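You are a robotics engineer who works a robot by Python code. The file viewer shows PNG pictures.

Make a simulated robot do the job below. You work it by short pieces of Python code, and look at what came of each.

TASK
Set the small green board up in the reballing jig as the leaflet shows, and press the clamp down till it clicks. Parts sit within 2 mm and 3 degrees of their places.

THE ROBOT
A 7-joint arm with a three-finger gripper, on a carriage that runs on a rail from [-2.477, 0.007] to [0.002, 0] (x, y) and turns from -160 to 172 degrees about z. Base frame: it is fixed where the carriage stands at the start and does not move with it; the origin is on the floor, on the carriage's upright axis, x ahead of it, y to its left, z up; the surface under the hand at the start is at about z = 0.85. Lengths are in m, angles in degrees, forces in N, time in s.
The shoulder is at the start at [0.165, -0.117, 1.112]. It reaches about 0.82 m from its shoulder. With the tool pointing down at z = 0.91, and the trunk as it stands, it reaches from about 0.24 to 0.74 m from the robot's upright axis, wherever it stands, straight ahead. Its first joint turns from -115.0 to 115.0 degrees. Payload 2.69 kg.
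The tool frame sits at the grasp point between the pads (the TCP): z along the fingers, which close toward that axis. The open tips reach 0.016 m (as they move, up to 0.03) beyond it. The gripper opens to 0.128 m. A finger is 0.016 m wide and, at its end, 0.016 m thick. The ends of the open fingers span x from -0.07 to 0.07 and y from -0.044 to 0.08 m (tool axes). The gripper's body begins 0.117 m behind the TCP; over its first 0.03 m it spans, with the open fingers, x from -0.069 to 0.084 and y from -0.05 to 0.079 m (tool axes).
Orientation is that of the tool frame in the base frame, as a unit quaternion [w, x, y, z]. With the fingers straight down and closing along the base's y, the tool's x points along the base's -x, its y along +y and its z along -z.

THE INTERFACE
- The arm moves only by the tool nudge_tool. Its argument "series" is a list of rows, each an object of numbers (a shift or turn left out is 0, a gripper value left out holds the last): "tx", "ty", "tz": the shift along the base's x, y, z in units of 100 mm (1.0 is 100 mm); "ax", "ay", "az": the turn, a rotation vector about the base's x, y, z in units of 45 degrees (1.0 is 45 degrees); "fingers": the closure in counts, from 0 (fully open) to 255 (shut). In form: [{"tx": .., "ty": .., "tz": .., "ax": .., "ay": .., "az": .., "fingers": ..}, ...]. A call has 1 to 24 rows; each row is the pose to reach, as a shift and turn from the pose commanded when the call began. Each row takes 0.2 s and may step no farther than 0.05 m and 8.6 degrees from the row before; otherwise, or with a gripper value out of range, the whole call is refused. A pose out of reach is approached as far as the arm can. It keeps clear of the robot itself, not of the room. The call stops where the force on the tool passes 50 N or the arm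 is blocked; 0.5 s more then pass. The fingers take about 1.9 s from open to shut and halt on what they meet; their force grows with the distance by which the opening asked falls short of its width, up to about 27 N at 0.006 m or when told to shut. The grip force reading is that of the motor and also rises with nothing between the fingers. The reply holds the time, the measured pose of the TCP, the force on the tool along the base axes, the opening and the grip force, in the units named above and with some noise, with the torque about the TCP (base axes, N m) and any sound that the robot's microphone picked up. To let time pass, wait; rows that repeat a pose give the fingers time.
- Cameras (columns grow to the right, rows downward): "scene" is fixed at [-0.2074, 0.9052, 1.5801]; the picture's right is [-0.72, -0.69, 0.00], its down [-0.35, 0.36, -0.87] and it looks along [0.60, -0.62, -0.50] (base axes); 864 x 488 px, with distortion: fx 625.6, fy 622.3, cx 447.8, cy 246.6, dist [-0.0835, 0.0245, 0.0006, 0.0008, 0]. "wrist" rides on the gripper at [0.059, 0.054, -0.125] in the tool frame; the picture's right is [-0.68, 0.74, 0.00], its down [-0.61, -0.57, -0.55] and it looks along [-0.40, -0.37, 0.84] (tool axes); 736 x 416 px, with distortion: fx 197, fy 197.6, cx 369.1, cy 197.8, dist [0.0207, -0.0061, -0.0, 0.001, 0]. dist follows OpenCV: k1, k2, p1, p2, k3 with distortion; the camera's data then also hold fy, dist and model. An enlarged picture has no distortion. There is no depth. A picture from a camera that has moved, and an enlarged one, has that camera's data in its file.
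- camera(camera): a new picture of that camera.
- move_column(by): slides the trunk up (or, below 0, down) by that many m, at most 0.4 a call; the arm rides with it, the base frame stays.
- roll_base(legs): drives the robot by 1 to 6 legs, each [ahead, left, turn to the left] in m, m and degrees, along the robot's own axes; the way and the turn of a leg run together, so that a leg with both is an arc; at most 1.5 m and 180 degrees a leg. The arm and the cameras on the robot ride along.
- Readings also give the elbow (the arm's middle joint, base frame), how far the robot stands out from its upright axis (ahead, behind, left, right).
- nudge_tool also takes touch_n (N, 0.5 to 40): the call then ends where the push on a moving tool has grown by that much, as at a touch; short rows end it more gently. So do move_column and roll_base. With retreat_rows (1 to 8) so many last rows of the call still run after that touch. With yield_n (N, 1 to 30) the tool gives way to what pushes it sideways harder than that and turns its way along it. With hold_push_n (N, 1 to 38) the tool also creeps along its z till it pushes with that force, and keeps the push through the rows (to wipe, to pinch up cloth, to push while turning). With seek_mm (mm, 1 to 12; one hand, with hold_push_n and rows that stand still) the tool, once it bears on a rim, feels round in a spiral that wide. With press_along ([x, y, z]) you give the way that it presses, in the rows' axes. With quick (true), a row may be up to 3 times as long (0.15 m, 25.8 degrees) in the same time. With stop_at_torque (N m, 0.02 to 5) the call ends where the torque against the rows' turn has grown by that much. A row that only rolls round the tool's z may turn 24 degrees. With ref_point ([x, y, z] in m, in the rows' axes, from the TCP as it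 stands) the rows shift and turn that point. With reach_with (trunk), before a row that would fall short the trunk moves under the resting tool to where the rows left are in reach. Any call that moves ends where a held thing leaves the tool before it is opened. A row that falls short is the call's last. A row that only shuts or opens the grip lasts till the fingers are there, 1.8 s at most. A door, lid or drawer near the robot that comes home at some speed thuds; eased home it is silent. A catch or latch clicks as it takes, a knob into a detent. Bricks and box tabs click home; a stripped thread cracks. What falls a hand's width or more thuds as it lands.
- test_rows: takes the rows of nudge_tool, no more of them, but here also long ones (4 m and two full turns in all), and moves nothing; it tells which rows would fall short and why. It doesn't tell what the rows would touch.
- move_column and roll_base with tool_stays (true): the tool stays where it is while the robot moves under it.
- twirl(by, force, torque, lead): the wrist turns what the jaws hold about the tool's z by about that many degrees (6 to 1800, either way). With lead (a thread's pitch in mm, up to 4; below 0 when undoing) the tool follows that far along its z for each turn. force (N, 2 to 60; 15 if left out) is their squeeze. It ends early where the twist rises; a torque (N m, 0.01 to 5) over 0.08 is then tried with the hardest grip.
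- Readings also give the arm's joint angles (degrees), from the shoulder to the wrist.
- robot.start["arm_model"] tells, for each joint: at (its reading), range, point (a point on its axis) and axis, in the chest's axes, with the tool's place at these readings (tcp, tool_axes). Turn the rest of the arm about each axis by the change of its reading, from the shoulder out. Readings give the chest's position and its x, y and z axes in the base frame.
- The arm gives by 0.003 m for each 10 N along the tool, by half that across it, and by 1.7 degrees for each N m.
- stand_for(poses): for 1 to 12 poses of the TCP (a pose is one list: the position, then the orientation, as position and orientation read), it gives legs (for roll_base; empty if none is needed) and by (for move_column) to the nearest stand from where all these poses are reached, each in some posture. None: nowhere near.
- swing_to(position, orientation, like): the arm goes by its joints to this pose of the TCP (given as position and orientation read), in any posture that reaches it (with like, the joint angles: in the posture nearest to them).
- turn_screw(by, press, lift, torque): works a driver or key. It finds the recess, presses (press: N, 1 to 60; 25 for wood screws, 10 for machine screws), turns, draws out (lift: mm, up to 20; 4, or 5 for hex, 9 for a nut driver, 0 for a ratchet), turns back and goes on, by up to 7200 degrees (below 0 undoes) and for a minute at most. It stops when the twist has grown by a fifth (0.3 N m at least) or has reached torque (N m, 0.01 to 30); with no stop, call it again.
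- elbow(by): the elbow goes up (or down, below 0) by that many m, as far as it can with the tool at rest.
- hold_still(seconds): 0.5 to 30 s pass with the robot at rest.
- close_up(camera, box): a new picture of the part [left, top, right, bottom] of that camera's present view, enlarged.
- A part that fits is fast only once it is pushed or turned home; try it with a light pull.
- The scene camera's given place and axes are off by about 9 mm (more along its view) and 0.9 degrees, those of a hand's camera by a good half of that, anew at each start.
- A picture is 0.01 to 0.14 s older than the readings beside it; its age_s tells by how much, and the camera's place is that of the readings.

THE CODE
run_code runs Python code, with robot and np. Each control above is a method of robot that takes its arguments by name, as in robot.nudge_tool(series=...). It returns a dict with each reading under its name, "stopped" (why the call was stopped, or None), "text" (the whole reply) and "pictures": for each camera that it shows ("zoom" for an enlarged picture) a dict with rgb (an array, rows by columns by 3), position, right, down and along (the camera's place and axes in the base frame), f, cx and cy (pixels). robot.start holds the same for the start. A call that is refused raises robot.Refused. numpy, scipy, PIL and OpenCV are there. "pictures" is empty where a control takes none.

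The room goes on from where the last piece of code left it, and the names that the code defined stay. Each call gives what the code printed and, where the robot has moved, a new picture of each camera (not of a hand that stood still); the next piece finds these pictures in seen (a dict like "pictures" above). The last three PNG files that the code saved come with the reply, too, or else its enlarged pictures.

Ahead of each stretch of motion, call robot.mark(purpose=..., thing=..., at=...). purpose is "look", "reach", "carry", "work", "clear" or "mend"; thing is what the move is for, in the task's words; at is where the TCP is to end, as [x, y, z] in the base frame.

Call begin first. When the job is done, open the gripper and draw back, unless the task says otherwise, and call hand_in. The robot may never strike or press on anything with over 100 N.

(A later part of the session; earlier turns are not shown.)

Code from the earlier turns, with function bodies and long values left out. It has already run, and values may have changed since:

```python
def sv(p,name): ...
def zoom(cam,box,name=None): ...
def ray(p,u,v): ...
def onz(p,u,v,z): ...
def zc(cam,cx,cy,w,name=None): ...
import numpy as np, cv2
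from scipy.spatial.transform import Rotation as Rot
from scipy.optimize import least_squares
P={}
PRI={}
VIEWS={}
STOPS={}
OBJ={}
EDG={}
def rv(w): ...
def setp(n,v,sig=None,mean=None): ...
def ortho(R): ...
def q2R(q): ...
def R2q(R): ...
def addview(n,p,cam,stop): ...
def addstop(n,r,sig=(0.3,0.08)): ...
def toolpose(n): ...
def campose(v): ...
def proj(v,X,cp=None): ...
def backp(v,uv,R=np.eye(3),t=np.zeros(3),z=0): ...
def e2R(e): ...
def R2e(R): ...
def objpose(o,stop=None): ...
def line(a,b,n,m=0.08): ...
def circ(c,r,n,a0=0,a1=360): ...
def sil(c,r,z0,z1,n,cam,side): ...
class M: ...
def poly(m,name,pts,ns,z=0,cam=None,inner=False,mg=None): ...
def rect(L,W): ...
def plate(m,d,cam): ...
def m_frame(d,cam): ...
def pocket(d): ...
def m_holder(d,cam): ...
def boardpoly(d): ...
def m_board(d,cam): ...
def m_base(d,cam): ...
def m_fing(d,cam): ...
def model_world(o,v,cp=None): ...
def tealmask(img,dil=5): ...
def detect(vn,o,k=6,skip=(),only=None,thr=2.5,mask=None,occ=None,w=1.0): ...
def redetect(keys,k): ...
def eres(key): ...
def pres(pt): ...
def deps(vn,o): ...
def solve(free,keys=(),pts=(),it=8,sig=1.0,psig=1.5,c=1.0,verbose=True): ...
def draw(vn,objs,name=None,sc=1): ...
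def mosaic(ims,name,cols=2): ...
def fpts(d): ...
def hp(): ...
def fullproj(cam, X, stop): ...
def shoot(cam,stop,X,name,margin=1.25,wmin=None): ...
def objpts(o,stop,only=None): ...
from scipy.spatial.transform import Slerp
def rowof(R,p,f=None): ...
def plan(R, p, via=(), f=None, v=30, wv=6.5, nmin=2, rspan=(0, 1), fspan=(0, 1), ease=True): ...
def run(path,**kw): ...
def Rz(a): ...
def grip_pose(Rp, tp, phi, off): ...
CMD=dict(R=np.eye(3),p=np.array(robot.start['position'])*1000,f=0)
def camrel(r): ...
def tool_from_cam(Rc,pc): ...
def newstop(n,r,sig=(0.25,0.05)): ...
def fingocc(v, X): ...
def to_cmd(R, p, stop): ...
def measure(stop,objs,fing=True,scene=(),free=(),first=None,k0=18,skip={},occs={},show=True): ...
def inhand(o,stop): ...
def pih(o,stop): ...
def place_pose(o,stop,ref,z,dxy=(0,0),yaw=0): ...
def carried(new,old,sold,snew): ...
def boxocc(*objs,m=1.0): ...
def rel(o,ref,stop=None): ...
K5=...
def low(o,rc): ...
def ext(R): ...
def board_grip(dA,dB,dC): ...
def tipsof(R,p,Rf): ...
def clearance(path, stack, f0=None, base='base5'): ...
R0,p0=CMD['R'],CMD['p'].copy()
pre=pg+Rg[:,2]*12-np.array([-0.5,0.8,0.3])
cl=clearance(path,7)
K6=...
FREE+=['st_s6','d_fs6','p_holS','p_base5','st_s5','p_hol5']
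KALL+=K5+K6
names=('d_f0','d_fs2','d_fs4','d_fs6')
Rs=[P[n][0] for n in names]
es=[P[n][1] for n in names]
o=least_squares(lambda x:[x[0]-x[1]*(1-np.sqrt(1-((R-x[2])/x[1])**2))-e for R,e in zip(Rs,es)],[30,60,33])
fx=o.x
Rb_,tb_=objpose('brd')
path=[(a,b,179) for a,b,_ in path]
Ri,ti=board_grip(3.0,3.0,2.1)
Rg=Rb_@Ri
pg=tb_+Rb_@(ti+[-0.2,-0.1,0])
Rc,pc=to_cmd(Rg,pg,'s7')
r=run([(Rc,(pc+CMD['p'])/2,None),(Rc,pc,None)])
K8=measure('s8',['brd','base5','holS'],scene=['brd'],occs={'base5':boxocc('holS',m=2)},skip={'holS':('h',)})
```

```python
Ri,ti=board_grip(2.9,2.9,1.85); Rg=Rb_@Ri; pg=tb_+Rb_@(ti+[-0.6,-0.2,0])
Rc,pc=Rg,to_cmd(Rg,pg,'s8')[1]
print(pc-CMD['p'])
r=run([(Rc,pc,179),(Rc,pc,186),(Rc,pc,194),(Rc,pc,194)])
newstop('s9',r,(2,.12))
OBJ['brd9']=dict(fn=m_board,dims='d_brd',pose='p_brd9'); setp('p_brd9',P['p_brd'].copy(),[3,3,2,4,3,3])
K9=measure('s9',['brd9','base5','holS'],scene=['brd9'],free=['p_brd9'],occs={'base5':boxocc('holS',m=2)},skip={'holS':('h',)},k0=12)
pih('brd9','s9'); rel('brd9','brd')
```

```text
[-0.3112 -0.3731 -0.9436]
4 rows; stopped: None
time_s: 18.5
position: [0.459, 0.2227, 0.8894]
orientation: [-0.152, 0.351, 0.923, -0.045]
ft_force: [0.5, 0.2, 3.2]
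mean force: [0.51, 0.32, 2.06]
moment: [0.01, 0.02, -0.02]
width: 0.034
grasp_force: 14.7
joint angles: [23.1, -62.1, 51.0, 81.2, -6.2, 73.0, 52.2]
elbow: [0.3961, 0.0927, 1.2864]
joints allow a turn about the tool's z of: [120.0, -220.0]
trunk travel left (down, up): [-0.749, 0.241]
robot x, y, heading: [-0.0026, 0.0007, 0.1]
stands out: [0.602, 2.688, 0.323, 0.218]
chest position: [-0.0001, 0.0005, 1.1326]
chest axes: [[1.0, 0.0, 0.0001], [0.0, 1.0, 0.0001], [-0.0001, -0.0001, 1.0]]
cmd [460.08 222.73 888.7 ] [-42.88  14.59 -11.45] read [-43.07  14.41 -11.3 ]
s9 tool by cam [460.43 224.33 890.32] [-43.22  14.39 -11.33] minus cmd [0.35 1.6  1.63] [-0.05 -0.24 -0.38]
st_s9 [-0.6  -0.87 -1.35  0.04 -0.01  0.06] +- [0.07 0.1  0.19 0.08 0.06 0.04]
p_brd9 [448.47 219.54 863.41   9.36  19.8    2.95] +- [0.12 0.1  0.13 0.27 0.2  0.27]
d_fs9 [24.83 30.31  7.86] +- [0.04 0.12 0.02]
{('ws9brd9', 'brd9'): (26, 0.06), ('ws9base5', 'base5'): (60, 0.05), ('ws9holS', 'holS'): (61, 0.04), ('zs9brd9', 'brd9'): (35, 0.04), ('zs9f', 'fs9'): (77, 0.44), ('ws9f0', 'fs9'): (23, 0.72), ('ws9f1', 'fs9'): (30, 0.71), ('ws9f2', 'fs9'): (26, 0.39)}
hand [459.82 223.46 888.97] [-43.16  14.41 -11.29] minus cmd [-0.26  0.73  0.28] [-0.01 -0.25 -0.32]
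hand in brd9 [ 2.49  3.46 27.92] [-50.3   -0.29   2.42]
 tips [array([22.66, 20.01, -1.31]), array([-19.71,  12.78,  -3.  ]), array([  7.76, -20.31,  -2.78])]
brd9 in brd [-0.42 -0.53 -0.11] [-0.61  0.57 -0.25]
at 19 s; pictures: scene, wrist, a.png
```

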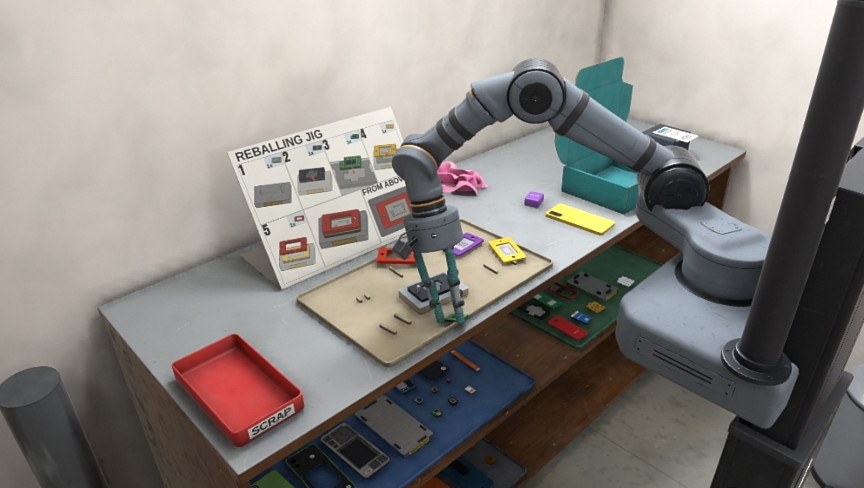

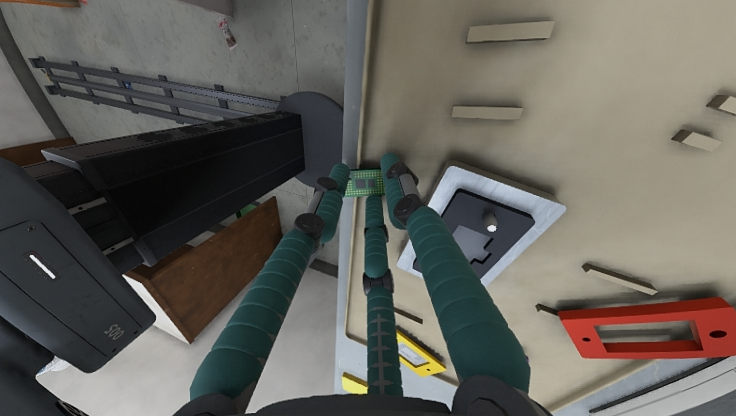

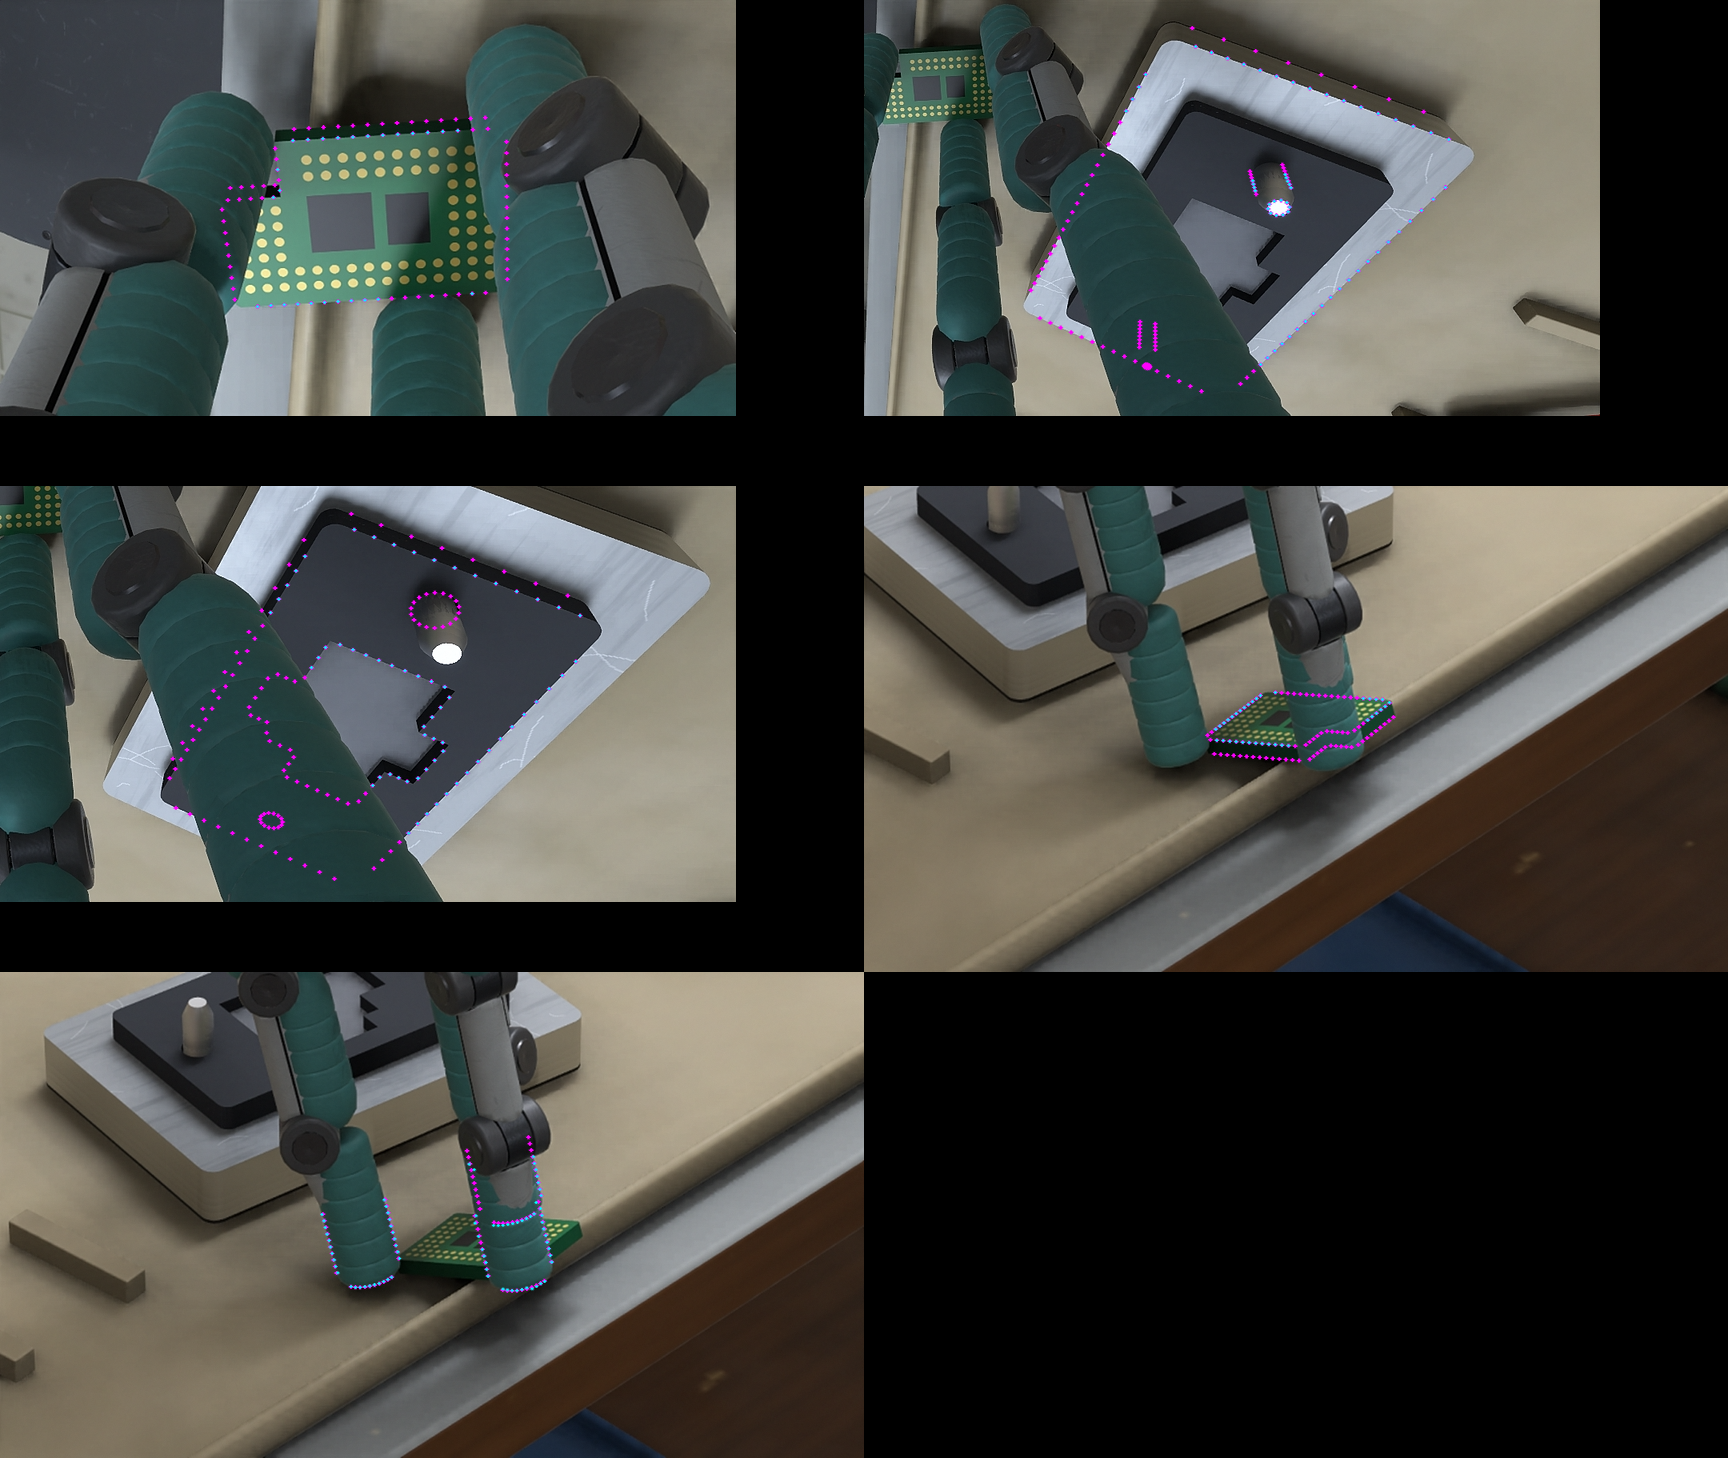

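```python
def padblobs(vn):
    im=VIEWS[vn]['img']; h=cv2.cvtColor(cv2.GaussianBlur(im,(0,0),0.8),cv2.COLOR_RGB2HSV)
    m=((h[...,0]>18)&(h[...,0]<40)&(h[...,1]>85)).astype(np.uint8)
    n,lab,st,cen=cv2.connectedComponentsWithStats(m); return cen[1:][(st[1:,4]>25)&(st[1:,4]<300)]
R,t=objpose('brd'); pp=np.array([backp(VIEWS['ws5brd'],c,R,t,0)[:2] for c in padblobs('ws5brd')]); pp=pp[(abs(pp[:,0])<19.5)&(abs(pp[:,1])<12.5)]
print(len(pp),np.unique(pp[:,0].round(1)),np.unique(pp[:,1].round(1)))
x0,y0=pp.min(0); pt_=(pp[:,0].max()-x0)/14; IJ=np.round((pp-[x0,y0])/pt_); print(pt_,abs(IJ*pt_+[x0,y0]-pp).max())
def m_board2(d,cam):
    m=M(); ns=[18,14,14,5,5,9]; poly(m,'top',boardpoly(d),ns); poly(m,'bot',boardpoly(d),ns,-d[2],cam)
    X,T=circ([0,0,d[8]],d[9],4); Cn=np.c_[IJ*d[7]+d[5:7],np.zeros(len(IJ))]
    m.add('hpad',((Cn[:,None]+X[None]).reshape(-1,3),np.tile(T,(len(IJ),1)))); return m.out()
d=P['d_brd']; setp('d_brd',[*d,x0,y0,pt_,0.05,0.75],[.2,.2,.3,.5,.5,.5,.5,.1,.3,.2])
for o in OBJ:
    if OBJ[o]['dims']=='d_brd': OBJ[o]['fn']=m_board2
KB=[('zg','brd'),('w1brd','brd'),('ws4brd','brd'),('ws5brd','brd'),('ws6brd','brd')]
for i in range(2): redetect(KB,2.5); solve(['d_brd'],KB,verbose=i==1)
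kk=[('ws9brd9','brd9'),('zs9brd9','brd9')]; redetect(kk,2.5); solve(['p_brd9','st_s9','d_fs9'],K9,c=0.7); pih('brd9','s9')
robot.mark(purpose='carry',thing='small green board, into the pocket of the holder',at=list(place_pose('brd9','s9','holS',3)[1]/1000))
up=np.array([0.45,-0.05,0.9])
r=run([(CMD['R'],CMD['p']+up*s,None) for s in (2.5,7,13)])
newstop('s10',r,(2,.12)); carried('brd10','brd9','s9','s10')
def measure_board(stop,o,stack=('base5','holS'),sc=(),extra=()):
    K=measure(stop,[o,*stack],scene=[o,*sc],free=['p_'+o,*extra],occs={'base5':boxocc('holS',o,m=2),'holS':boxocc(o,m=1.5)},skip={'holS':('h',),o:('hpad',)},k0=14,fing=False,show=False)
    return K
def measure_held(stop,o,prev,sprev,others,occs,skip,sc=(),extra=()):
    # first the hand from the standing things, then the held part from its last pose in the hand
    P['d_f'+stop][:]=P['d_f'+sprev]
    K=measure(stop,others,scene=sc,occs=occs,skip=skip,fing=False,show=False,free=extra)
    carried(o,prev,sprev,stop); KK=[]
    for cam in ('wrist','scene'):
        n=shoot(cam,stop,objpts(o,stop),cam[0]+stop+o+'h',1.2); KK.append((n,o))
        detect(n,o,k=5 if cam=='wrist' else 4,occ=fingocc,skip=('bot',)+(('hpad',) if cam=='scene' else ())+tuple(skip.get(o,())))
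    solve(['p_'+o],KK,c=2,verbose=False); redetect(KK,3); solve(['p_'+o],KK,verbose=False); redetect(KK,2.5)
    solve(['p_'+o,'st_'+stop,*extra],K+KK,c=0.7)
    mosaic([draw(n,[q]) for n,q in KK+K],'a.png'); return K+KK
K10=measure_held('s10','brd10','brd9','s9',['base5','holS'],{'base5':boxocc('holS',m=2)},{'holS':('h',)})
pih('brd10','s10')
```

```text
79 [-17.6 -17.5 -15.1 -15.  -12.5 -10.   -7.5  -5.   -2.5  -0.    2.5   5.    7.5  10.   12.5  15.   17.5] [-10.   -7.5  -5.   -2.5   0.    2.5   2.6   5.    5.1   7.5   7.6  10.   10.1]
2.5063803627801167 0.08419319439025941
d_brd [ 40.09  26.1    3.84 -11.65   4.63 -17.54  -9.99   2.5    0.04   0.71] +- [0.03 0.02 0.03 0.03 0.03 0.01 0.01 0.   0.01 0.  ]
{('zg', 'brd'): (413, 0.17), ('w1brd', 'brd'): (381, 0.09), ('ws4brd', 'brd'): (381, 0.08), ('ws5brd', 'brd'): (381, 0.12), ('ws6brd', 'brd'): (376, 0.08)}
p_brd9 [448.48 219.55 863.41   9.4   19.75   2.89] +- [0.08 0.08 0.09 0.08 0.11 0.13]
st_s9 [-0.6  -0.88 -1.38  0.04 -0.02  0.06] +- [0.07 0.1  0.14 0.08 0.05 0.03]
d_fs9 [24.83 30.29  7.87] +- [0.04 0.09 0.02]
{('ws9brd9', 'brd9'): (253, 0.03), ('ws9base5', 'base5'): (60, 0.05), ('ws9holS', 'holS'): (61, 0.05), ('zs9brd9', 'brd9'): (215, 0.27), ('zs9f', 'fs9'): (77, 0.46), ('ws9f0', 'fs9'): (23, 0.7), ('ws9f1', 'fs9'): (30, 0.71), ('ws9f2', 'fs9'): (26, 0.38)}
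hand in brd9 [ 2.51  3.41 27.89] [-50.33  -0.22   2.45]
 tips [array([22.67, 19.98, -1.31]), array([-19.69,  12.78,  -2.98]), array([  7.76, -20.33,  -2.82])]
3 rows; stopped: None
time_s: 19.6
position: [0.4668, 0.2218, 0.8997]
orientation: [-0.152, 0.351, 0.923, -0.046]
ft_force: [0.4, -0.4, -0.4]
moment: [0.01, 0.0, 0.0]
width: 0.034
grasp_force: 15.6
joint angles: [22.2, -60.4, 50.2, 80.0, -7.6, 75.6, 51.2]
elbow: [0.3976, 0.0902, 1.2926]
joints allow a turn about the tool's z of: [120.0, -220.0]
trunk travel left (down, up): [-0.749, 0.241]
robot x, y, heading: [-0.0026, 0.0007, 0.1]
stands out: [0.608, 2.688, 0.322, 0.218]
chest position: [0.0001, 0.0006, 1.1326]
chest axes: [[1.0, 0.0, 0.0], [0.0, 1.0, 0.0], [0.0, 0.0, 1.0]]
cmd [465.93 222.08 900.4 ] [-42.88  14.59 -11.45] read [-43.08  14.37 -11.4 ]
s10 tool by cam [467.5  222.84 900.49] [-43.08  14.47 -11.41] minus cmd [1.57 0.77 0.09] [-0.05 -0.12 -0.22]
st_s10 [-1.27 -0.51 -0.94  0.02 -0.01 -0.07] +- [0.08 0.15 0.28 0.1  0.1  0.07]
{('ws10base5', 'base5'): (60, 0.05), ('ws10holS', 'holS'): (58, 0.06)}
hand [466.22 222.33 899.54] [-43.15  14.48 -11.39] minus cmd [ 0.29  0.26 -0.85] [-0.03 -0.13 -0.29]
p_brd10 [454.86 218.43 873.83   9.38  19.83   2.99] +- [0.09 0.12 0.11 0.11 0.15 0.18]
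st_s10 [-1.27 -0.53 -1.09  0.   -0.05 -0.08] +- [0.08 0.14 0.2  0.09 0.07 0.06]
{('ws10base5', 'base5'): (60, 0.04), ('ws10holS', 'holS'): (58, 0.05), ('ws10brd10h', 'brd10'): (252, 0.04), ('ss10brd10h', 'brd10'): (35, 0.05)}
hand in brd10 [ 2.48  3.43 27.93] [-50.3   -0.31   2.35]
 tips [array([22.62, 19.95, -1.32]), array([-19.74,  12.72,  -2.96]), array([  7.73, -20.37,  -2.73])]
at 20 s; pictures: scene, wrist, a.png
```

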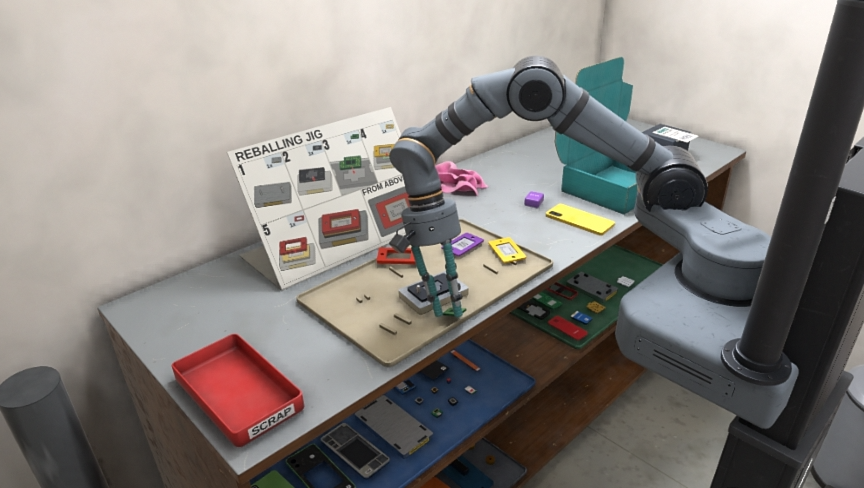

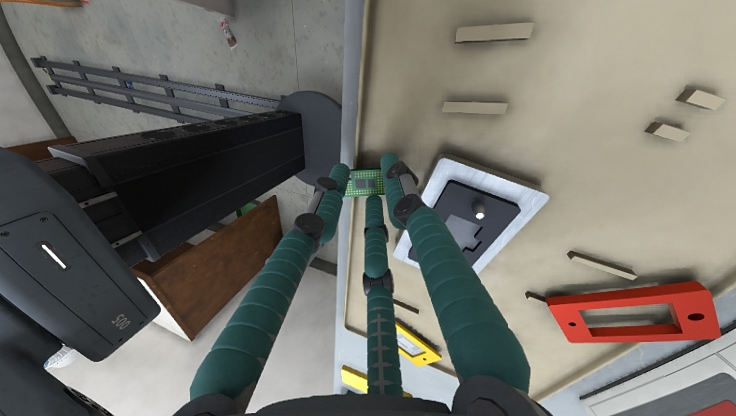

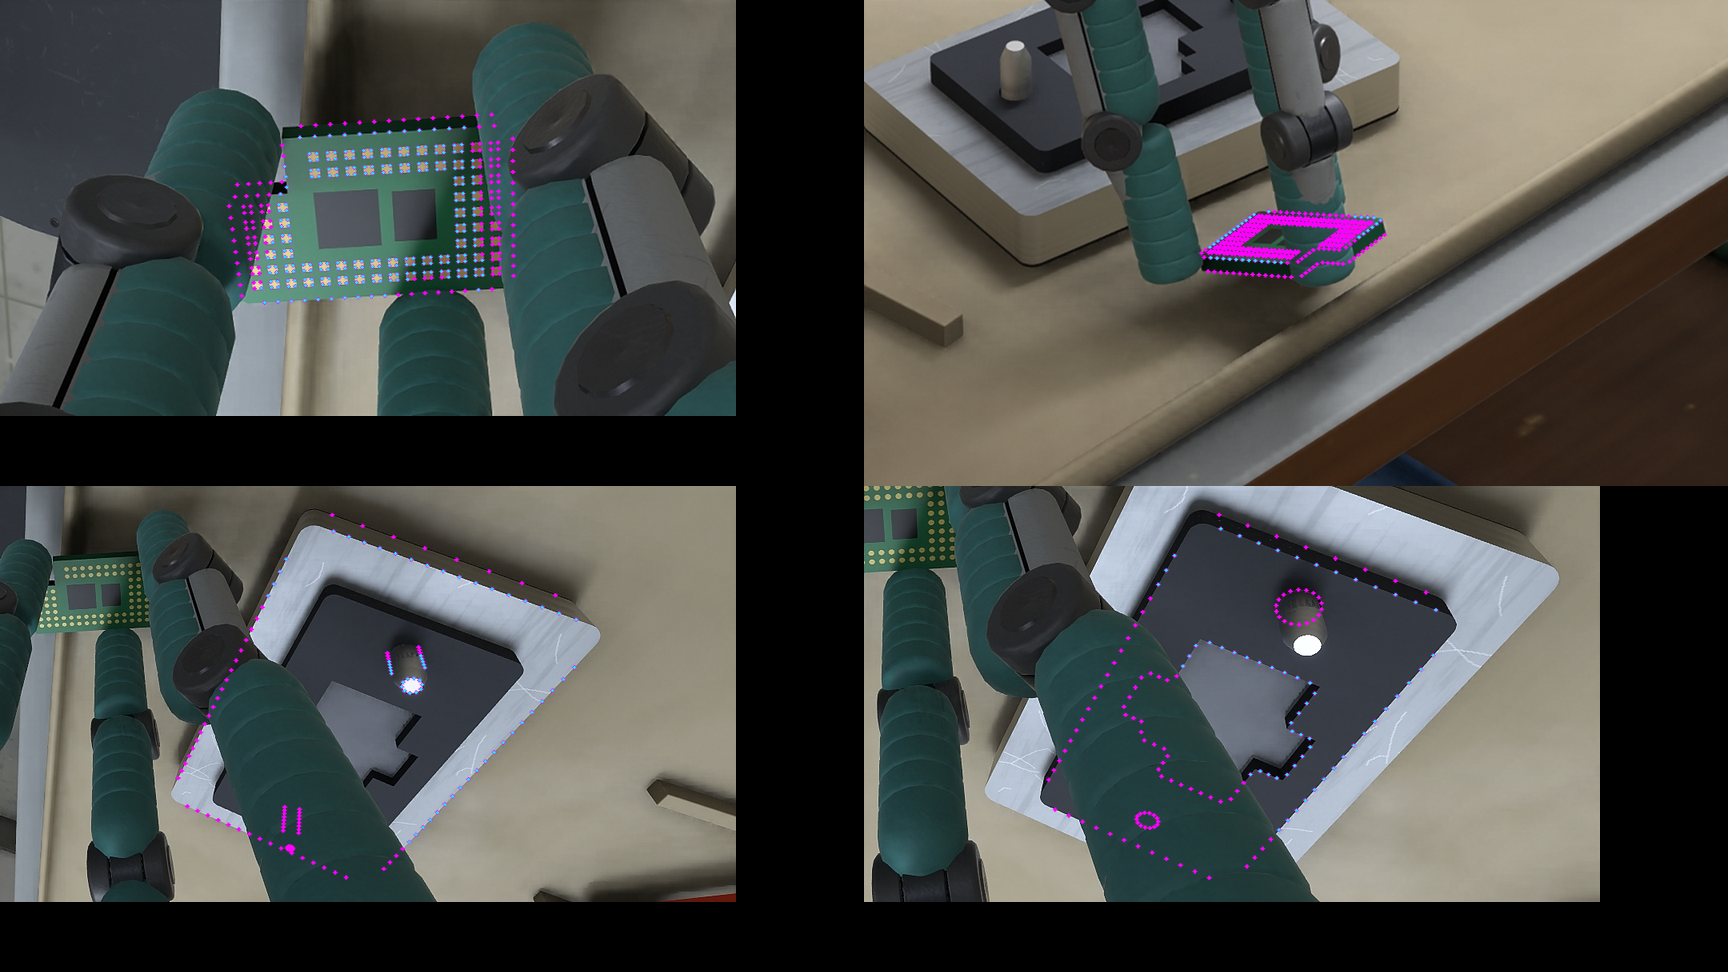

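```python
Rp,pp=place_pose('brd10','s10','holS',7.0)
OFF=np.array([-0.3,0.8,0.0]); pc=pp-OFF
path=plan(Rp,pc+[0,0,1.5],via=[CMD['p']+[14,-2,42],pc+[0,0,42]],v=22,wv=8,rspan=(0,0.88))+[(Rp,pc,None)]
cl=clearance(path,7,f0=183); print(cl)
assert min(cl)>3
r=run(path)
newstop('s11',r,(2,.12)); carried('brd11','brd10','s10','s11')
K11=measure_held('s11','brd11','brd10','s10',['base5','holS'],{'base5':boxocc('holS','brd11',m=2),'holS':boxocc('brd11',m=2.5)},{'holS':('h',)},sc=['holS','base5'])
pih('brd11','s11'); rel('brd11','holS')
```

```text
[28.0, 24.1, 20.4, 18.3, 20.2, 20.0, 24.3, 25.6, 23.7, 21.6, 15.1, 9.7, 8.6, 5.2, 3.7]
15 rows; stopped: None
time_s: 23.1
position: [0.5376, 0.1909, 0.9102]
orientation: [-0.003, -0.265, 0.964, 0.023]
ft_force: [0.1, -0.1, 0.1]
moment: [-0.02, -0.01, 0.0]
width: 0.034
grasp_force: 14.6
joint angles: [30.1, -66.7, 45.6, 83.1, -12.6, 59.2, -12.1]
elbow: [0.3809, 0.0558, 1.3087]
joints allow a turn about the tool's z of: [180.0, -160.0]
trunk travel left (down, up): [-0.749, 0.241]
robot x, y, heading: [-0.0026, 0.0007, 0.1]
stands out: [0.611, 2.688, 0.256, 0.218]
chest position: [0.0, 0.0005, 1.1326]
chest axes: [[1.0, 0.0, 0.0001], [0.0, 1.0, 0.0001], [-0.0001, -0.0001, 1.0]]
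cmd [539.17 191.4  910.83] [30.76 -0.22  2.34] read [30.73 -0.37  2.63]
s11 tool by cam [538.34 192.11 911.17] [30.65 -0.32  2.52] minus cmd [-0.84  0.71  0.34] [ 0.21  0.   -0.11]
st_s11 [ 0.24 -0.25 -1.06  0.08  0.02  0.06] +- [0.07 0.1  0.1  0.1  0.09 0.06]
{('ws11base5', 'base5'): (54, 0.13), ('ws11holS', 'holS'): (32, 0.1), ('zs11holS', 'holS'): (49, 0.35), ('zs11base5', 'base5'): (86, 0.08)}
hand [538.58 191.86 910.11] [30.71 -0.35  2.6 ] minus cmd [-0.59  0.46 -0.72] [ 0.29  0.02 -0.05]
p_brd11 [541.45 189.   882.37  80.97  -0.31   0.2 ] +- [0.06 0.06 0.1  0.1  0.19 0.18]
st_s11 [ 0.22 -0.3  -1.05  0.11 -0.01  0.06] +- [0.06 0.09 0.09 0.09 0.09 0.06]
{('ws11base5', 'base5'): (54, 0.17), ('ws11holS', 'holS'): (32, 0.11), ('zs11holS', 'holS'): (49, 0.35), ('zs11base5', 'base5'): (86, 0.08), ('ws11brd11h', 'brd11'): (255, 0.03), ('ss11brd11h', 'brd11'): (27, 0.23)}
hand in brd11 [ 2.48  3.4  27.73] [-50.26  -0.34   2.25]
 tips [array([22.58, 19.89, -1.56]), array([-19.78,  12.62,  -3.15]), array([  7.72, -20.45,  -2.89])]
brd11 in holS [-0.25  0.36  6.46] [-0.09 -0.38  0.14]
at 23 s; pictures: scene, wrist, a.png
```

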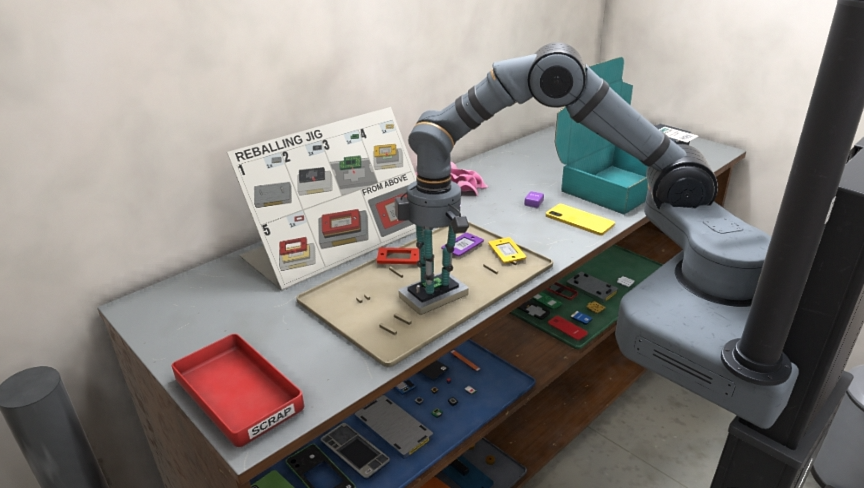

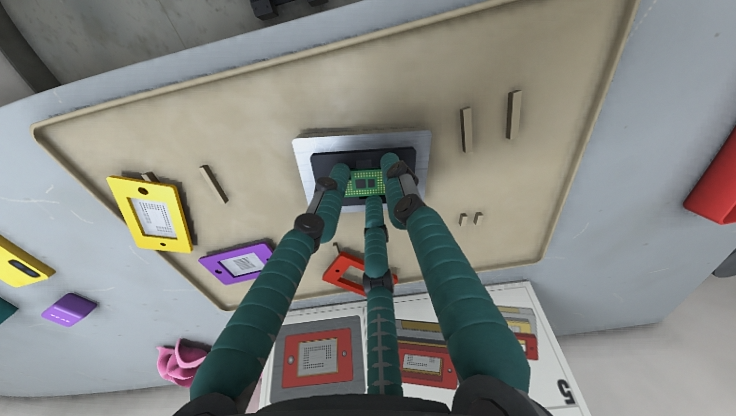

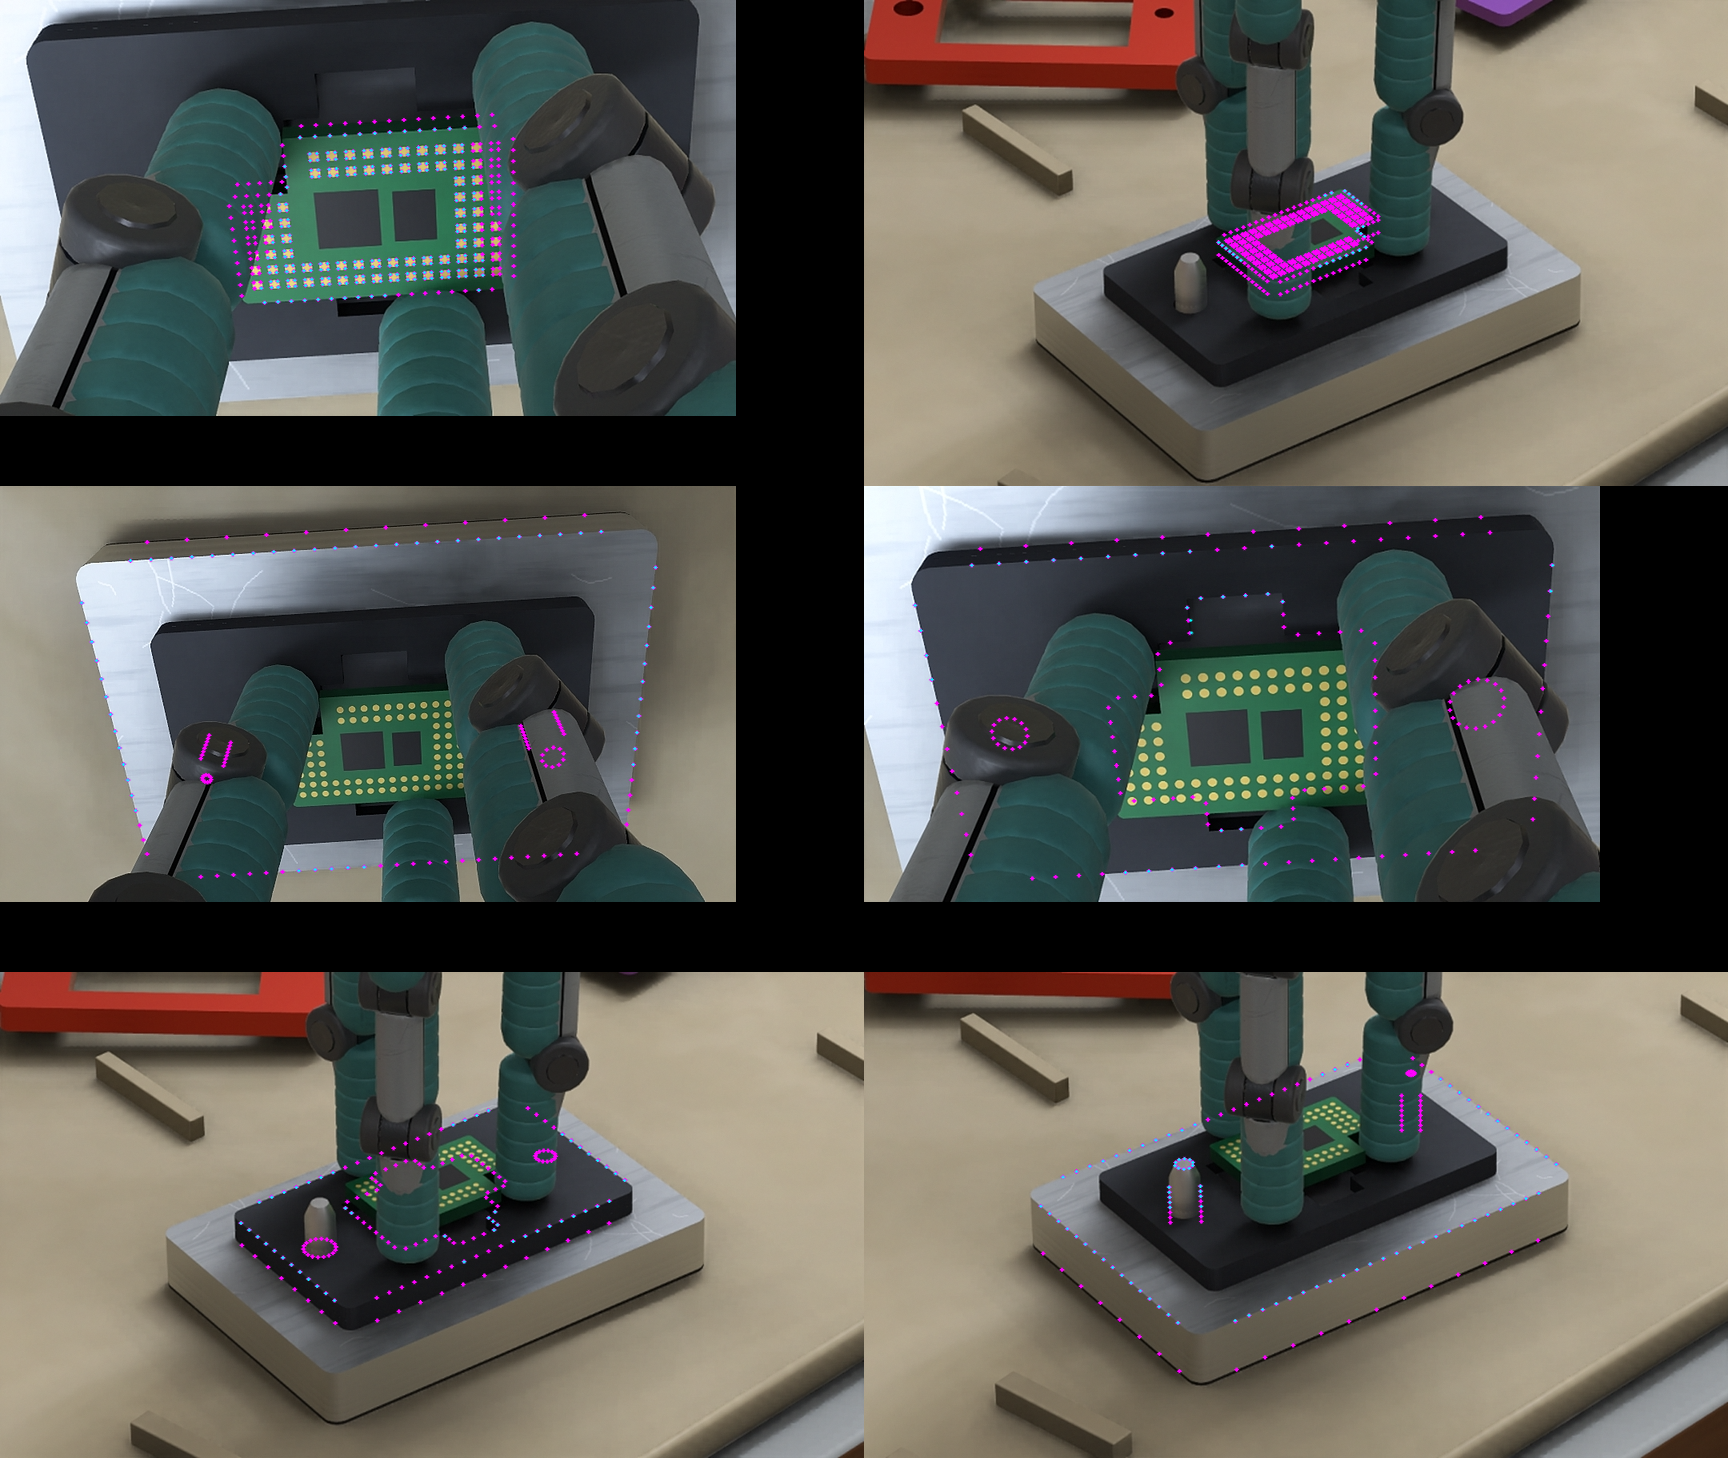

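```python
b=P['p_base5']; PRI['p_holS']=(np.array([b[0],b[1],b[2]+7,b[3],0,0]),np.array([.5,.5,.03,.5,.02,.02]))
for k in (('ws11holS','holS'),('zs11holS','holS')): EDG[k]['kw']['thr']=1.3
redetect([('ws11holS','holS'),('zs11holS','holS')],2.5)
solve(['p_holS','p_brd11','p_brd10','p_brd9']+['st_s%d'%i for i in (6,8,9,10,11)],K6+K8+K9+K10+K11,c=0.5,verbose=False)
rel('holS','base5'); rel('brd11','holS'); pih('brd11','s11')
Rt_,pt2=place_pose('brd11','s11','holS',3.3)
Rc,pc=to_cmd(Rt_,pt2,'s11'); Rc=Slerp([0,1],Rot.from_matrix([Rc,Rt_]))(0.5).as_matrix(); pc[2]-=0.3
print(pc-CMD['p'])
mid=pc+[0,0,1.4]
r=run([(Rc,mid,None),(Rc,pc+[0,0,0.5],None),(Rc,pc,None)])
def board_step(sn,sp):
    newstop(sn,r,(2,.12)); o='brd'+sn[1:]; carried(o,'brd'+sp[1:],sp,sn)
    K=measure_held(sn,o,'brd'+sp[1:],sp,['base5','holS'],{'base5':boxocc('holS',o,m=2),'holS':boxocc(o,m=2.5)},{'holS':('h',)},sc=['holS','base5'])
    pih(o,sn); rel(o,'holS'); return K
K12=board_step('s12','s11')
```

```text
holS in base5 [ 0.31 -0.15  6.99] [ 0.09  0.   -0.  ]
brd11 in holS [-0.24  0.36  6.5 ] [-0.13 -0.29  0.21]
hand in brd11 [ 2.49  3.39 27.69] [-50.26  -0.35   2.21]
 tips [array([22.58, 19.86, -1.62]), array([-19.78,  12.6 ,  -3.19]), array([  7.71, -20.47,  -2.93])]
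[ 0.3044  0.3264 -3.5197]
3 rows; stopped: None
time_s: 23.8
position: [0.539, 0.1918, 0.9082]
orientation: [-0.001, -0.265, 0.964, 0.019]
ft_force: [0.3, 0.6, -0.3]
moment: [0.01, -0.02, 0.04]
width: 0.034
grasp_force: 15.1
joint angles: [30.0, -66.8, 45.9, 83.2, -13.1, 58.8, -11.2]
elbow: [0.3776, 0.0629, 1.3086]
joints allow a turn about the tool's z of: [180.0, -160.0]
trunk travel left (down, up): [-0.749, 0.241]
robot x, y, heading: [-0.0026, 0.0007, 0.1]
stands out: [0.61, 2.688, 0.257, 0.218]
chest position: [0.0, 0.0006, 1.1326]
chest axes: [[1.0, 0.0, 0.0], [0.0, 1.0, 0.0], [0.0, 0.0, 1.0]]
cmd [539.48 191.73 907.31] [30.86 -0.27  2.1 ] read [30.73 -0.47  2.13]
s12 tool by cam [540.33 192.13 907.42] [30.71 -0.45  2.04] minus cmd [0.86 0.41 0.11] [ 0.05 -0.18 -0.15]
st_s12 [ 0.82 -0.17  0.15 -0.   -0.01  0.  ] +- [0.07 0.09 0.11 0.1  0.11 0.06]
{('ws12base5', 'base5'): (25, 0.06), ('ws12holS', 'holS'): (31, 0.07), ('zs12holS', 'holS'): (50, 0.15), ('zs12base5', 'base5'): (85, 0.08)}
hand [541.15 191.96 907.57] [30.71 -0.46  2.04] minus cmd [1.68 0.24 0.26] [ 0.04 -0.2  -0.14]
p_brd12 [544.21 188.93 879.88  80.96   0.1   -0.19] +- [0.06 0.05 0.1  0.11 0.2  0.2 ]
st_s12 [ 0.81 -0.17  0.17 -0.   -0.02  0.  ] +- [0.07 0.08 0.1  0.09 0.11 0.06]
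{('ws12base5', 'base5'): (25, 0.04), ('ws12holS', 'holS'): (31, 0.06), ('zs12holS', 'holS'): (50, 0.15), ('zs12base5', 'base5'): (85, 0.08), ('ws12brd12h', 'brd12'): (255, 0.03), ('ss12brd12h', 'brd12'): (23, 0.13)}
hand in brd12 [ 2.47  3.42 27.72] [-50.25  -0.39   2.23]
 tips [array([22.57, 19.88, -1.58]), array([-19.78,  12.61,  -3.17]), array([  7.72, -20.45,  -2.88])]
brd12 in holS [ 0.07 -2.42  3.97] [-0.12  0.1  -0.19]
at 24 s; pictures: scene, wrist, a.png
```

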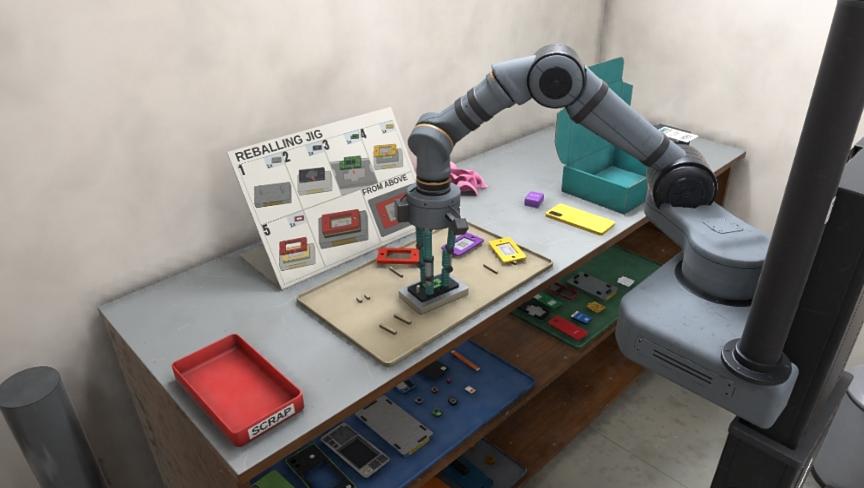

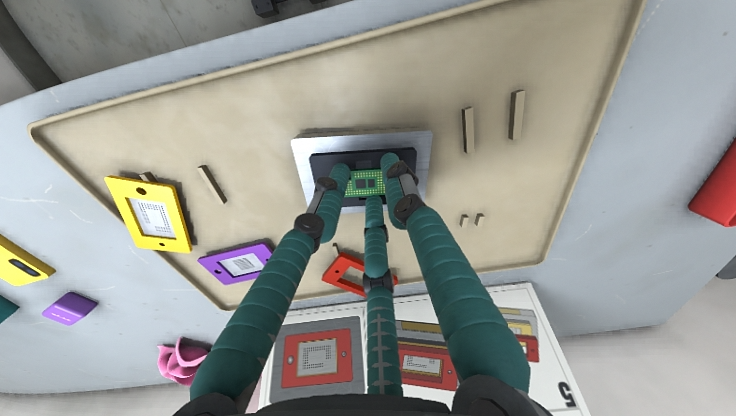

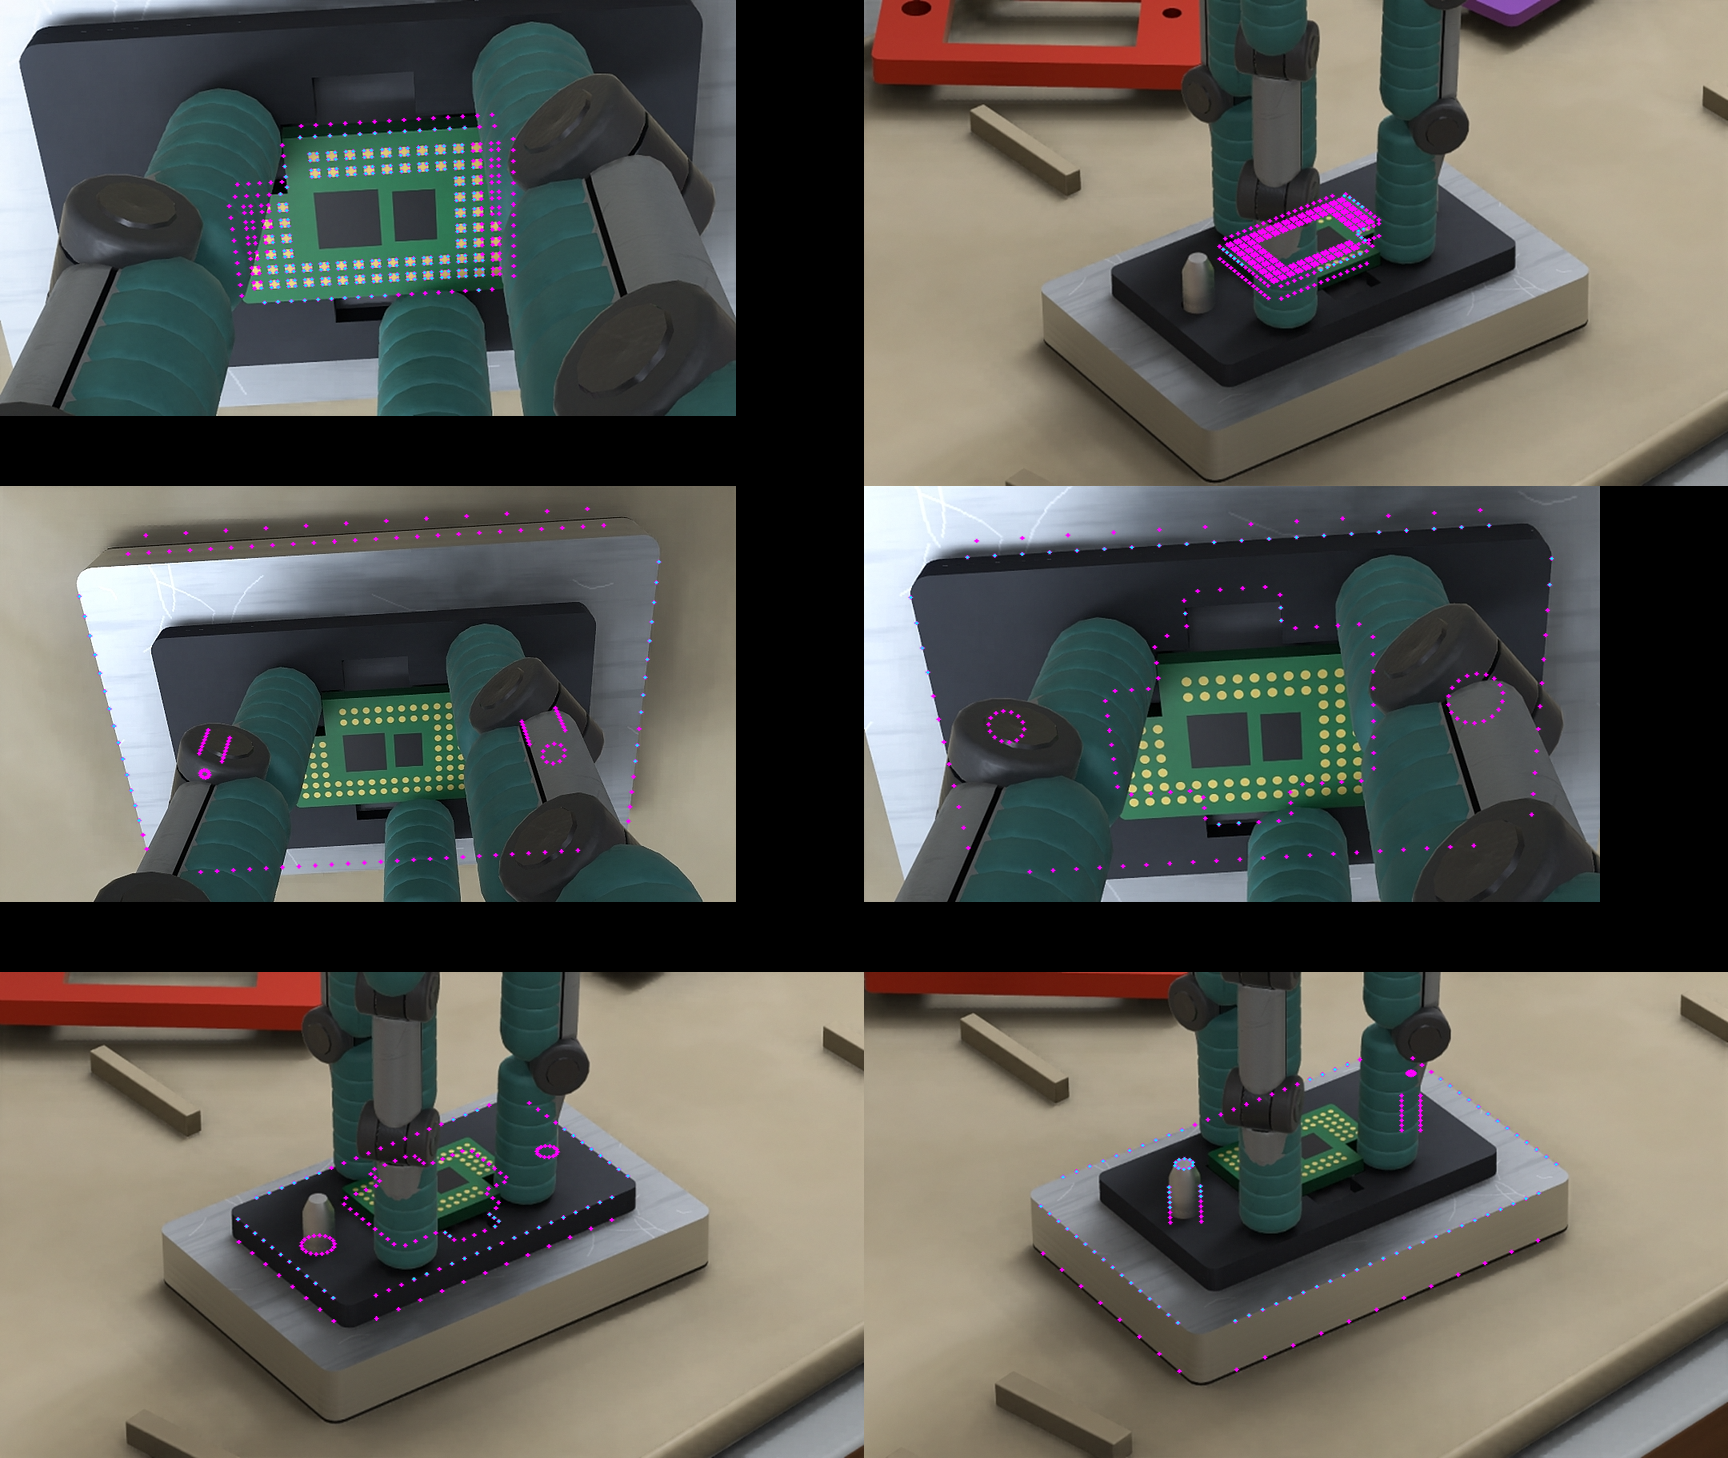

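```python
_newstop=newstop
def newstop(n,r,sig=(2,.12)):
    _newstop(n,r,sig); P['st_'+n][:3]=CMD['p']+np.array([-0.3,0.6,0])-STOPS[n]['p']
K12=board_step('s12','s11')
```

```text
s12 tool by cam [540.33 192.13 907.42] [30.71 -0.45  2.04] minus cmd [0.86 0.41 0.11] [ 0.05 -0.18 -0.15]
st_s12 [-1.46  0.17  0.1   0.01  0.04  0.  ] +- [0.06 0.09 0.1  0.09 0.09 0.06]
{('ws12base5', 'base5'): (53, 0.08), ('ws12holS', 'holS'): (32, 0.14), ('zs12holS', 'holS'): (48, 0.14), ('zs12base5', 'base5'): (85, 0.1)}
hand [538.87 192.31 907.51] [30.71 -0.43  2.08] minus cmd [-0.6   0.58  0.2 ] [ 0.06 -0.14 -0.15]
p_brd12 [541.9  189.26 879.81  80.96   0.05  -0.18] +- [0.06 0.05 0.1  0.1  0.19 0.18]
st_s12 [-1.48  0.15  0.11  0.03  0.02  0.  ] +- [0.06 0.08 0.09 0.09 0.09 0.06]
{('ws12base5', 'base5'): (53, 0.09), ('ws12holS', 'holS'): (32, 0.1), ('zs12holS', 'holS'): (48, 0.14), ('zs12base5', 'base5'): (85, 0.1), ('ws12brd12h', 'brd12'): (255, 0.03), ('ss12brd12h', 'brd12'): (26, 0.21)}
hand in brd12 [ 2.48  3.4  27.73] [-50.25  -0.35   2.24]
 tips [array([22.57, 19.89, -1.57]), array([-19.78,  12.61,  -3.15]), array([  7.72, -20.45,  -2.89])]
brd12 in holS [ 0.05 -0.09  3.91] [-0.13  0.05 -0.18]
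at 24 s; pictures: a.png
```

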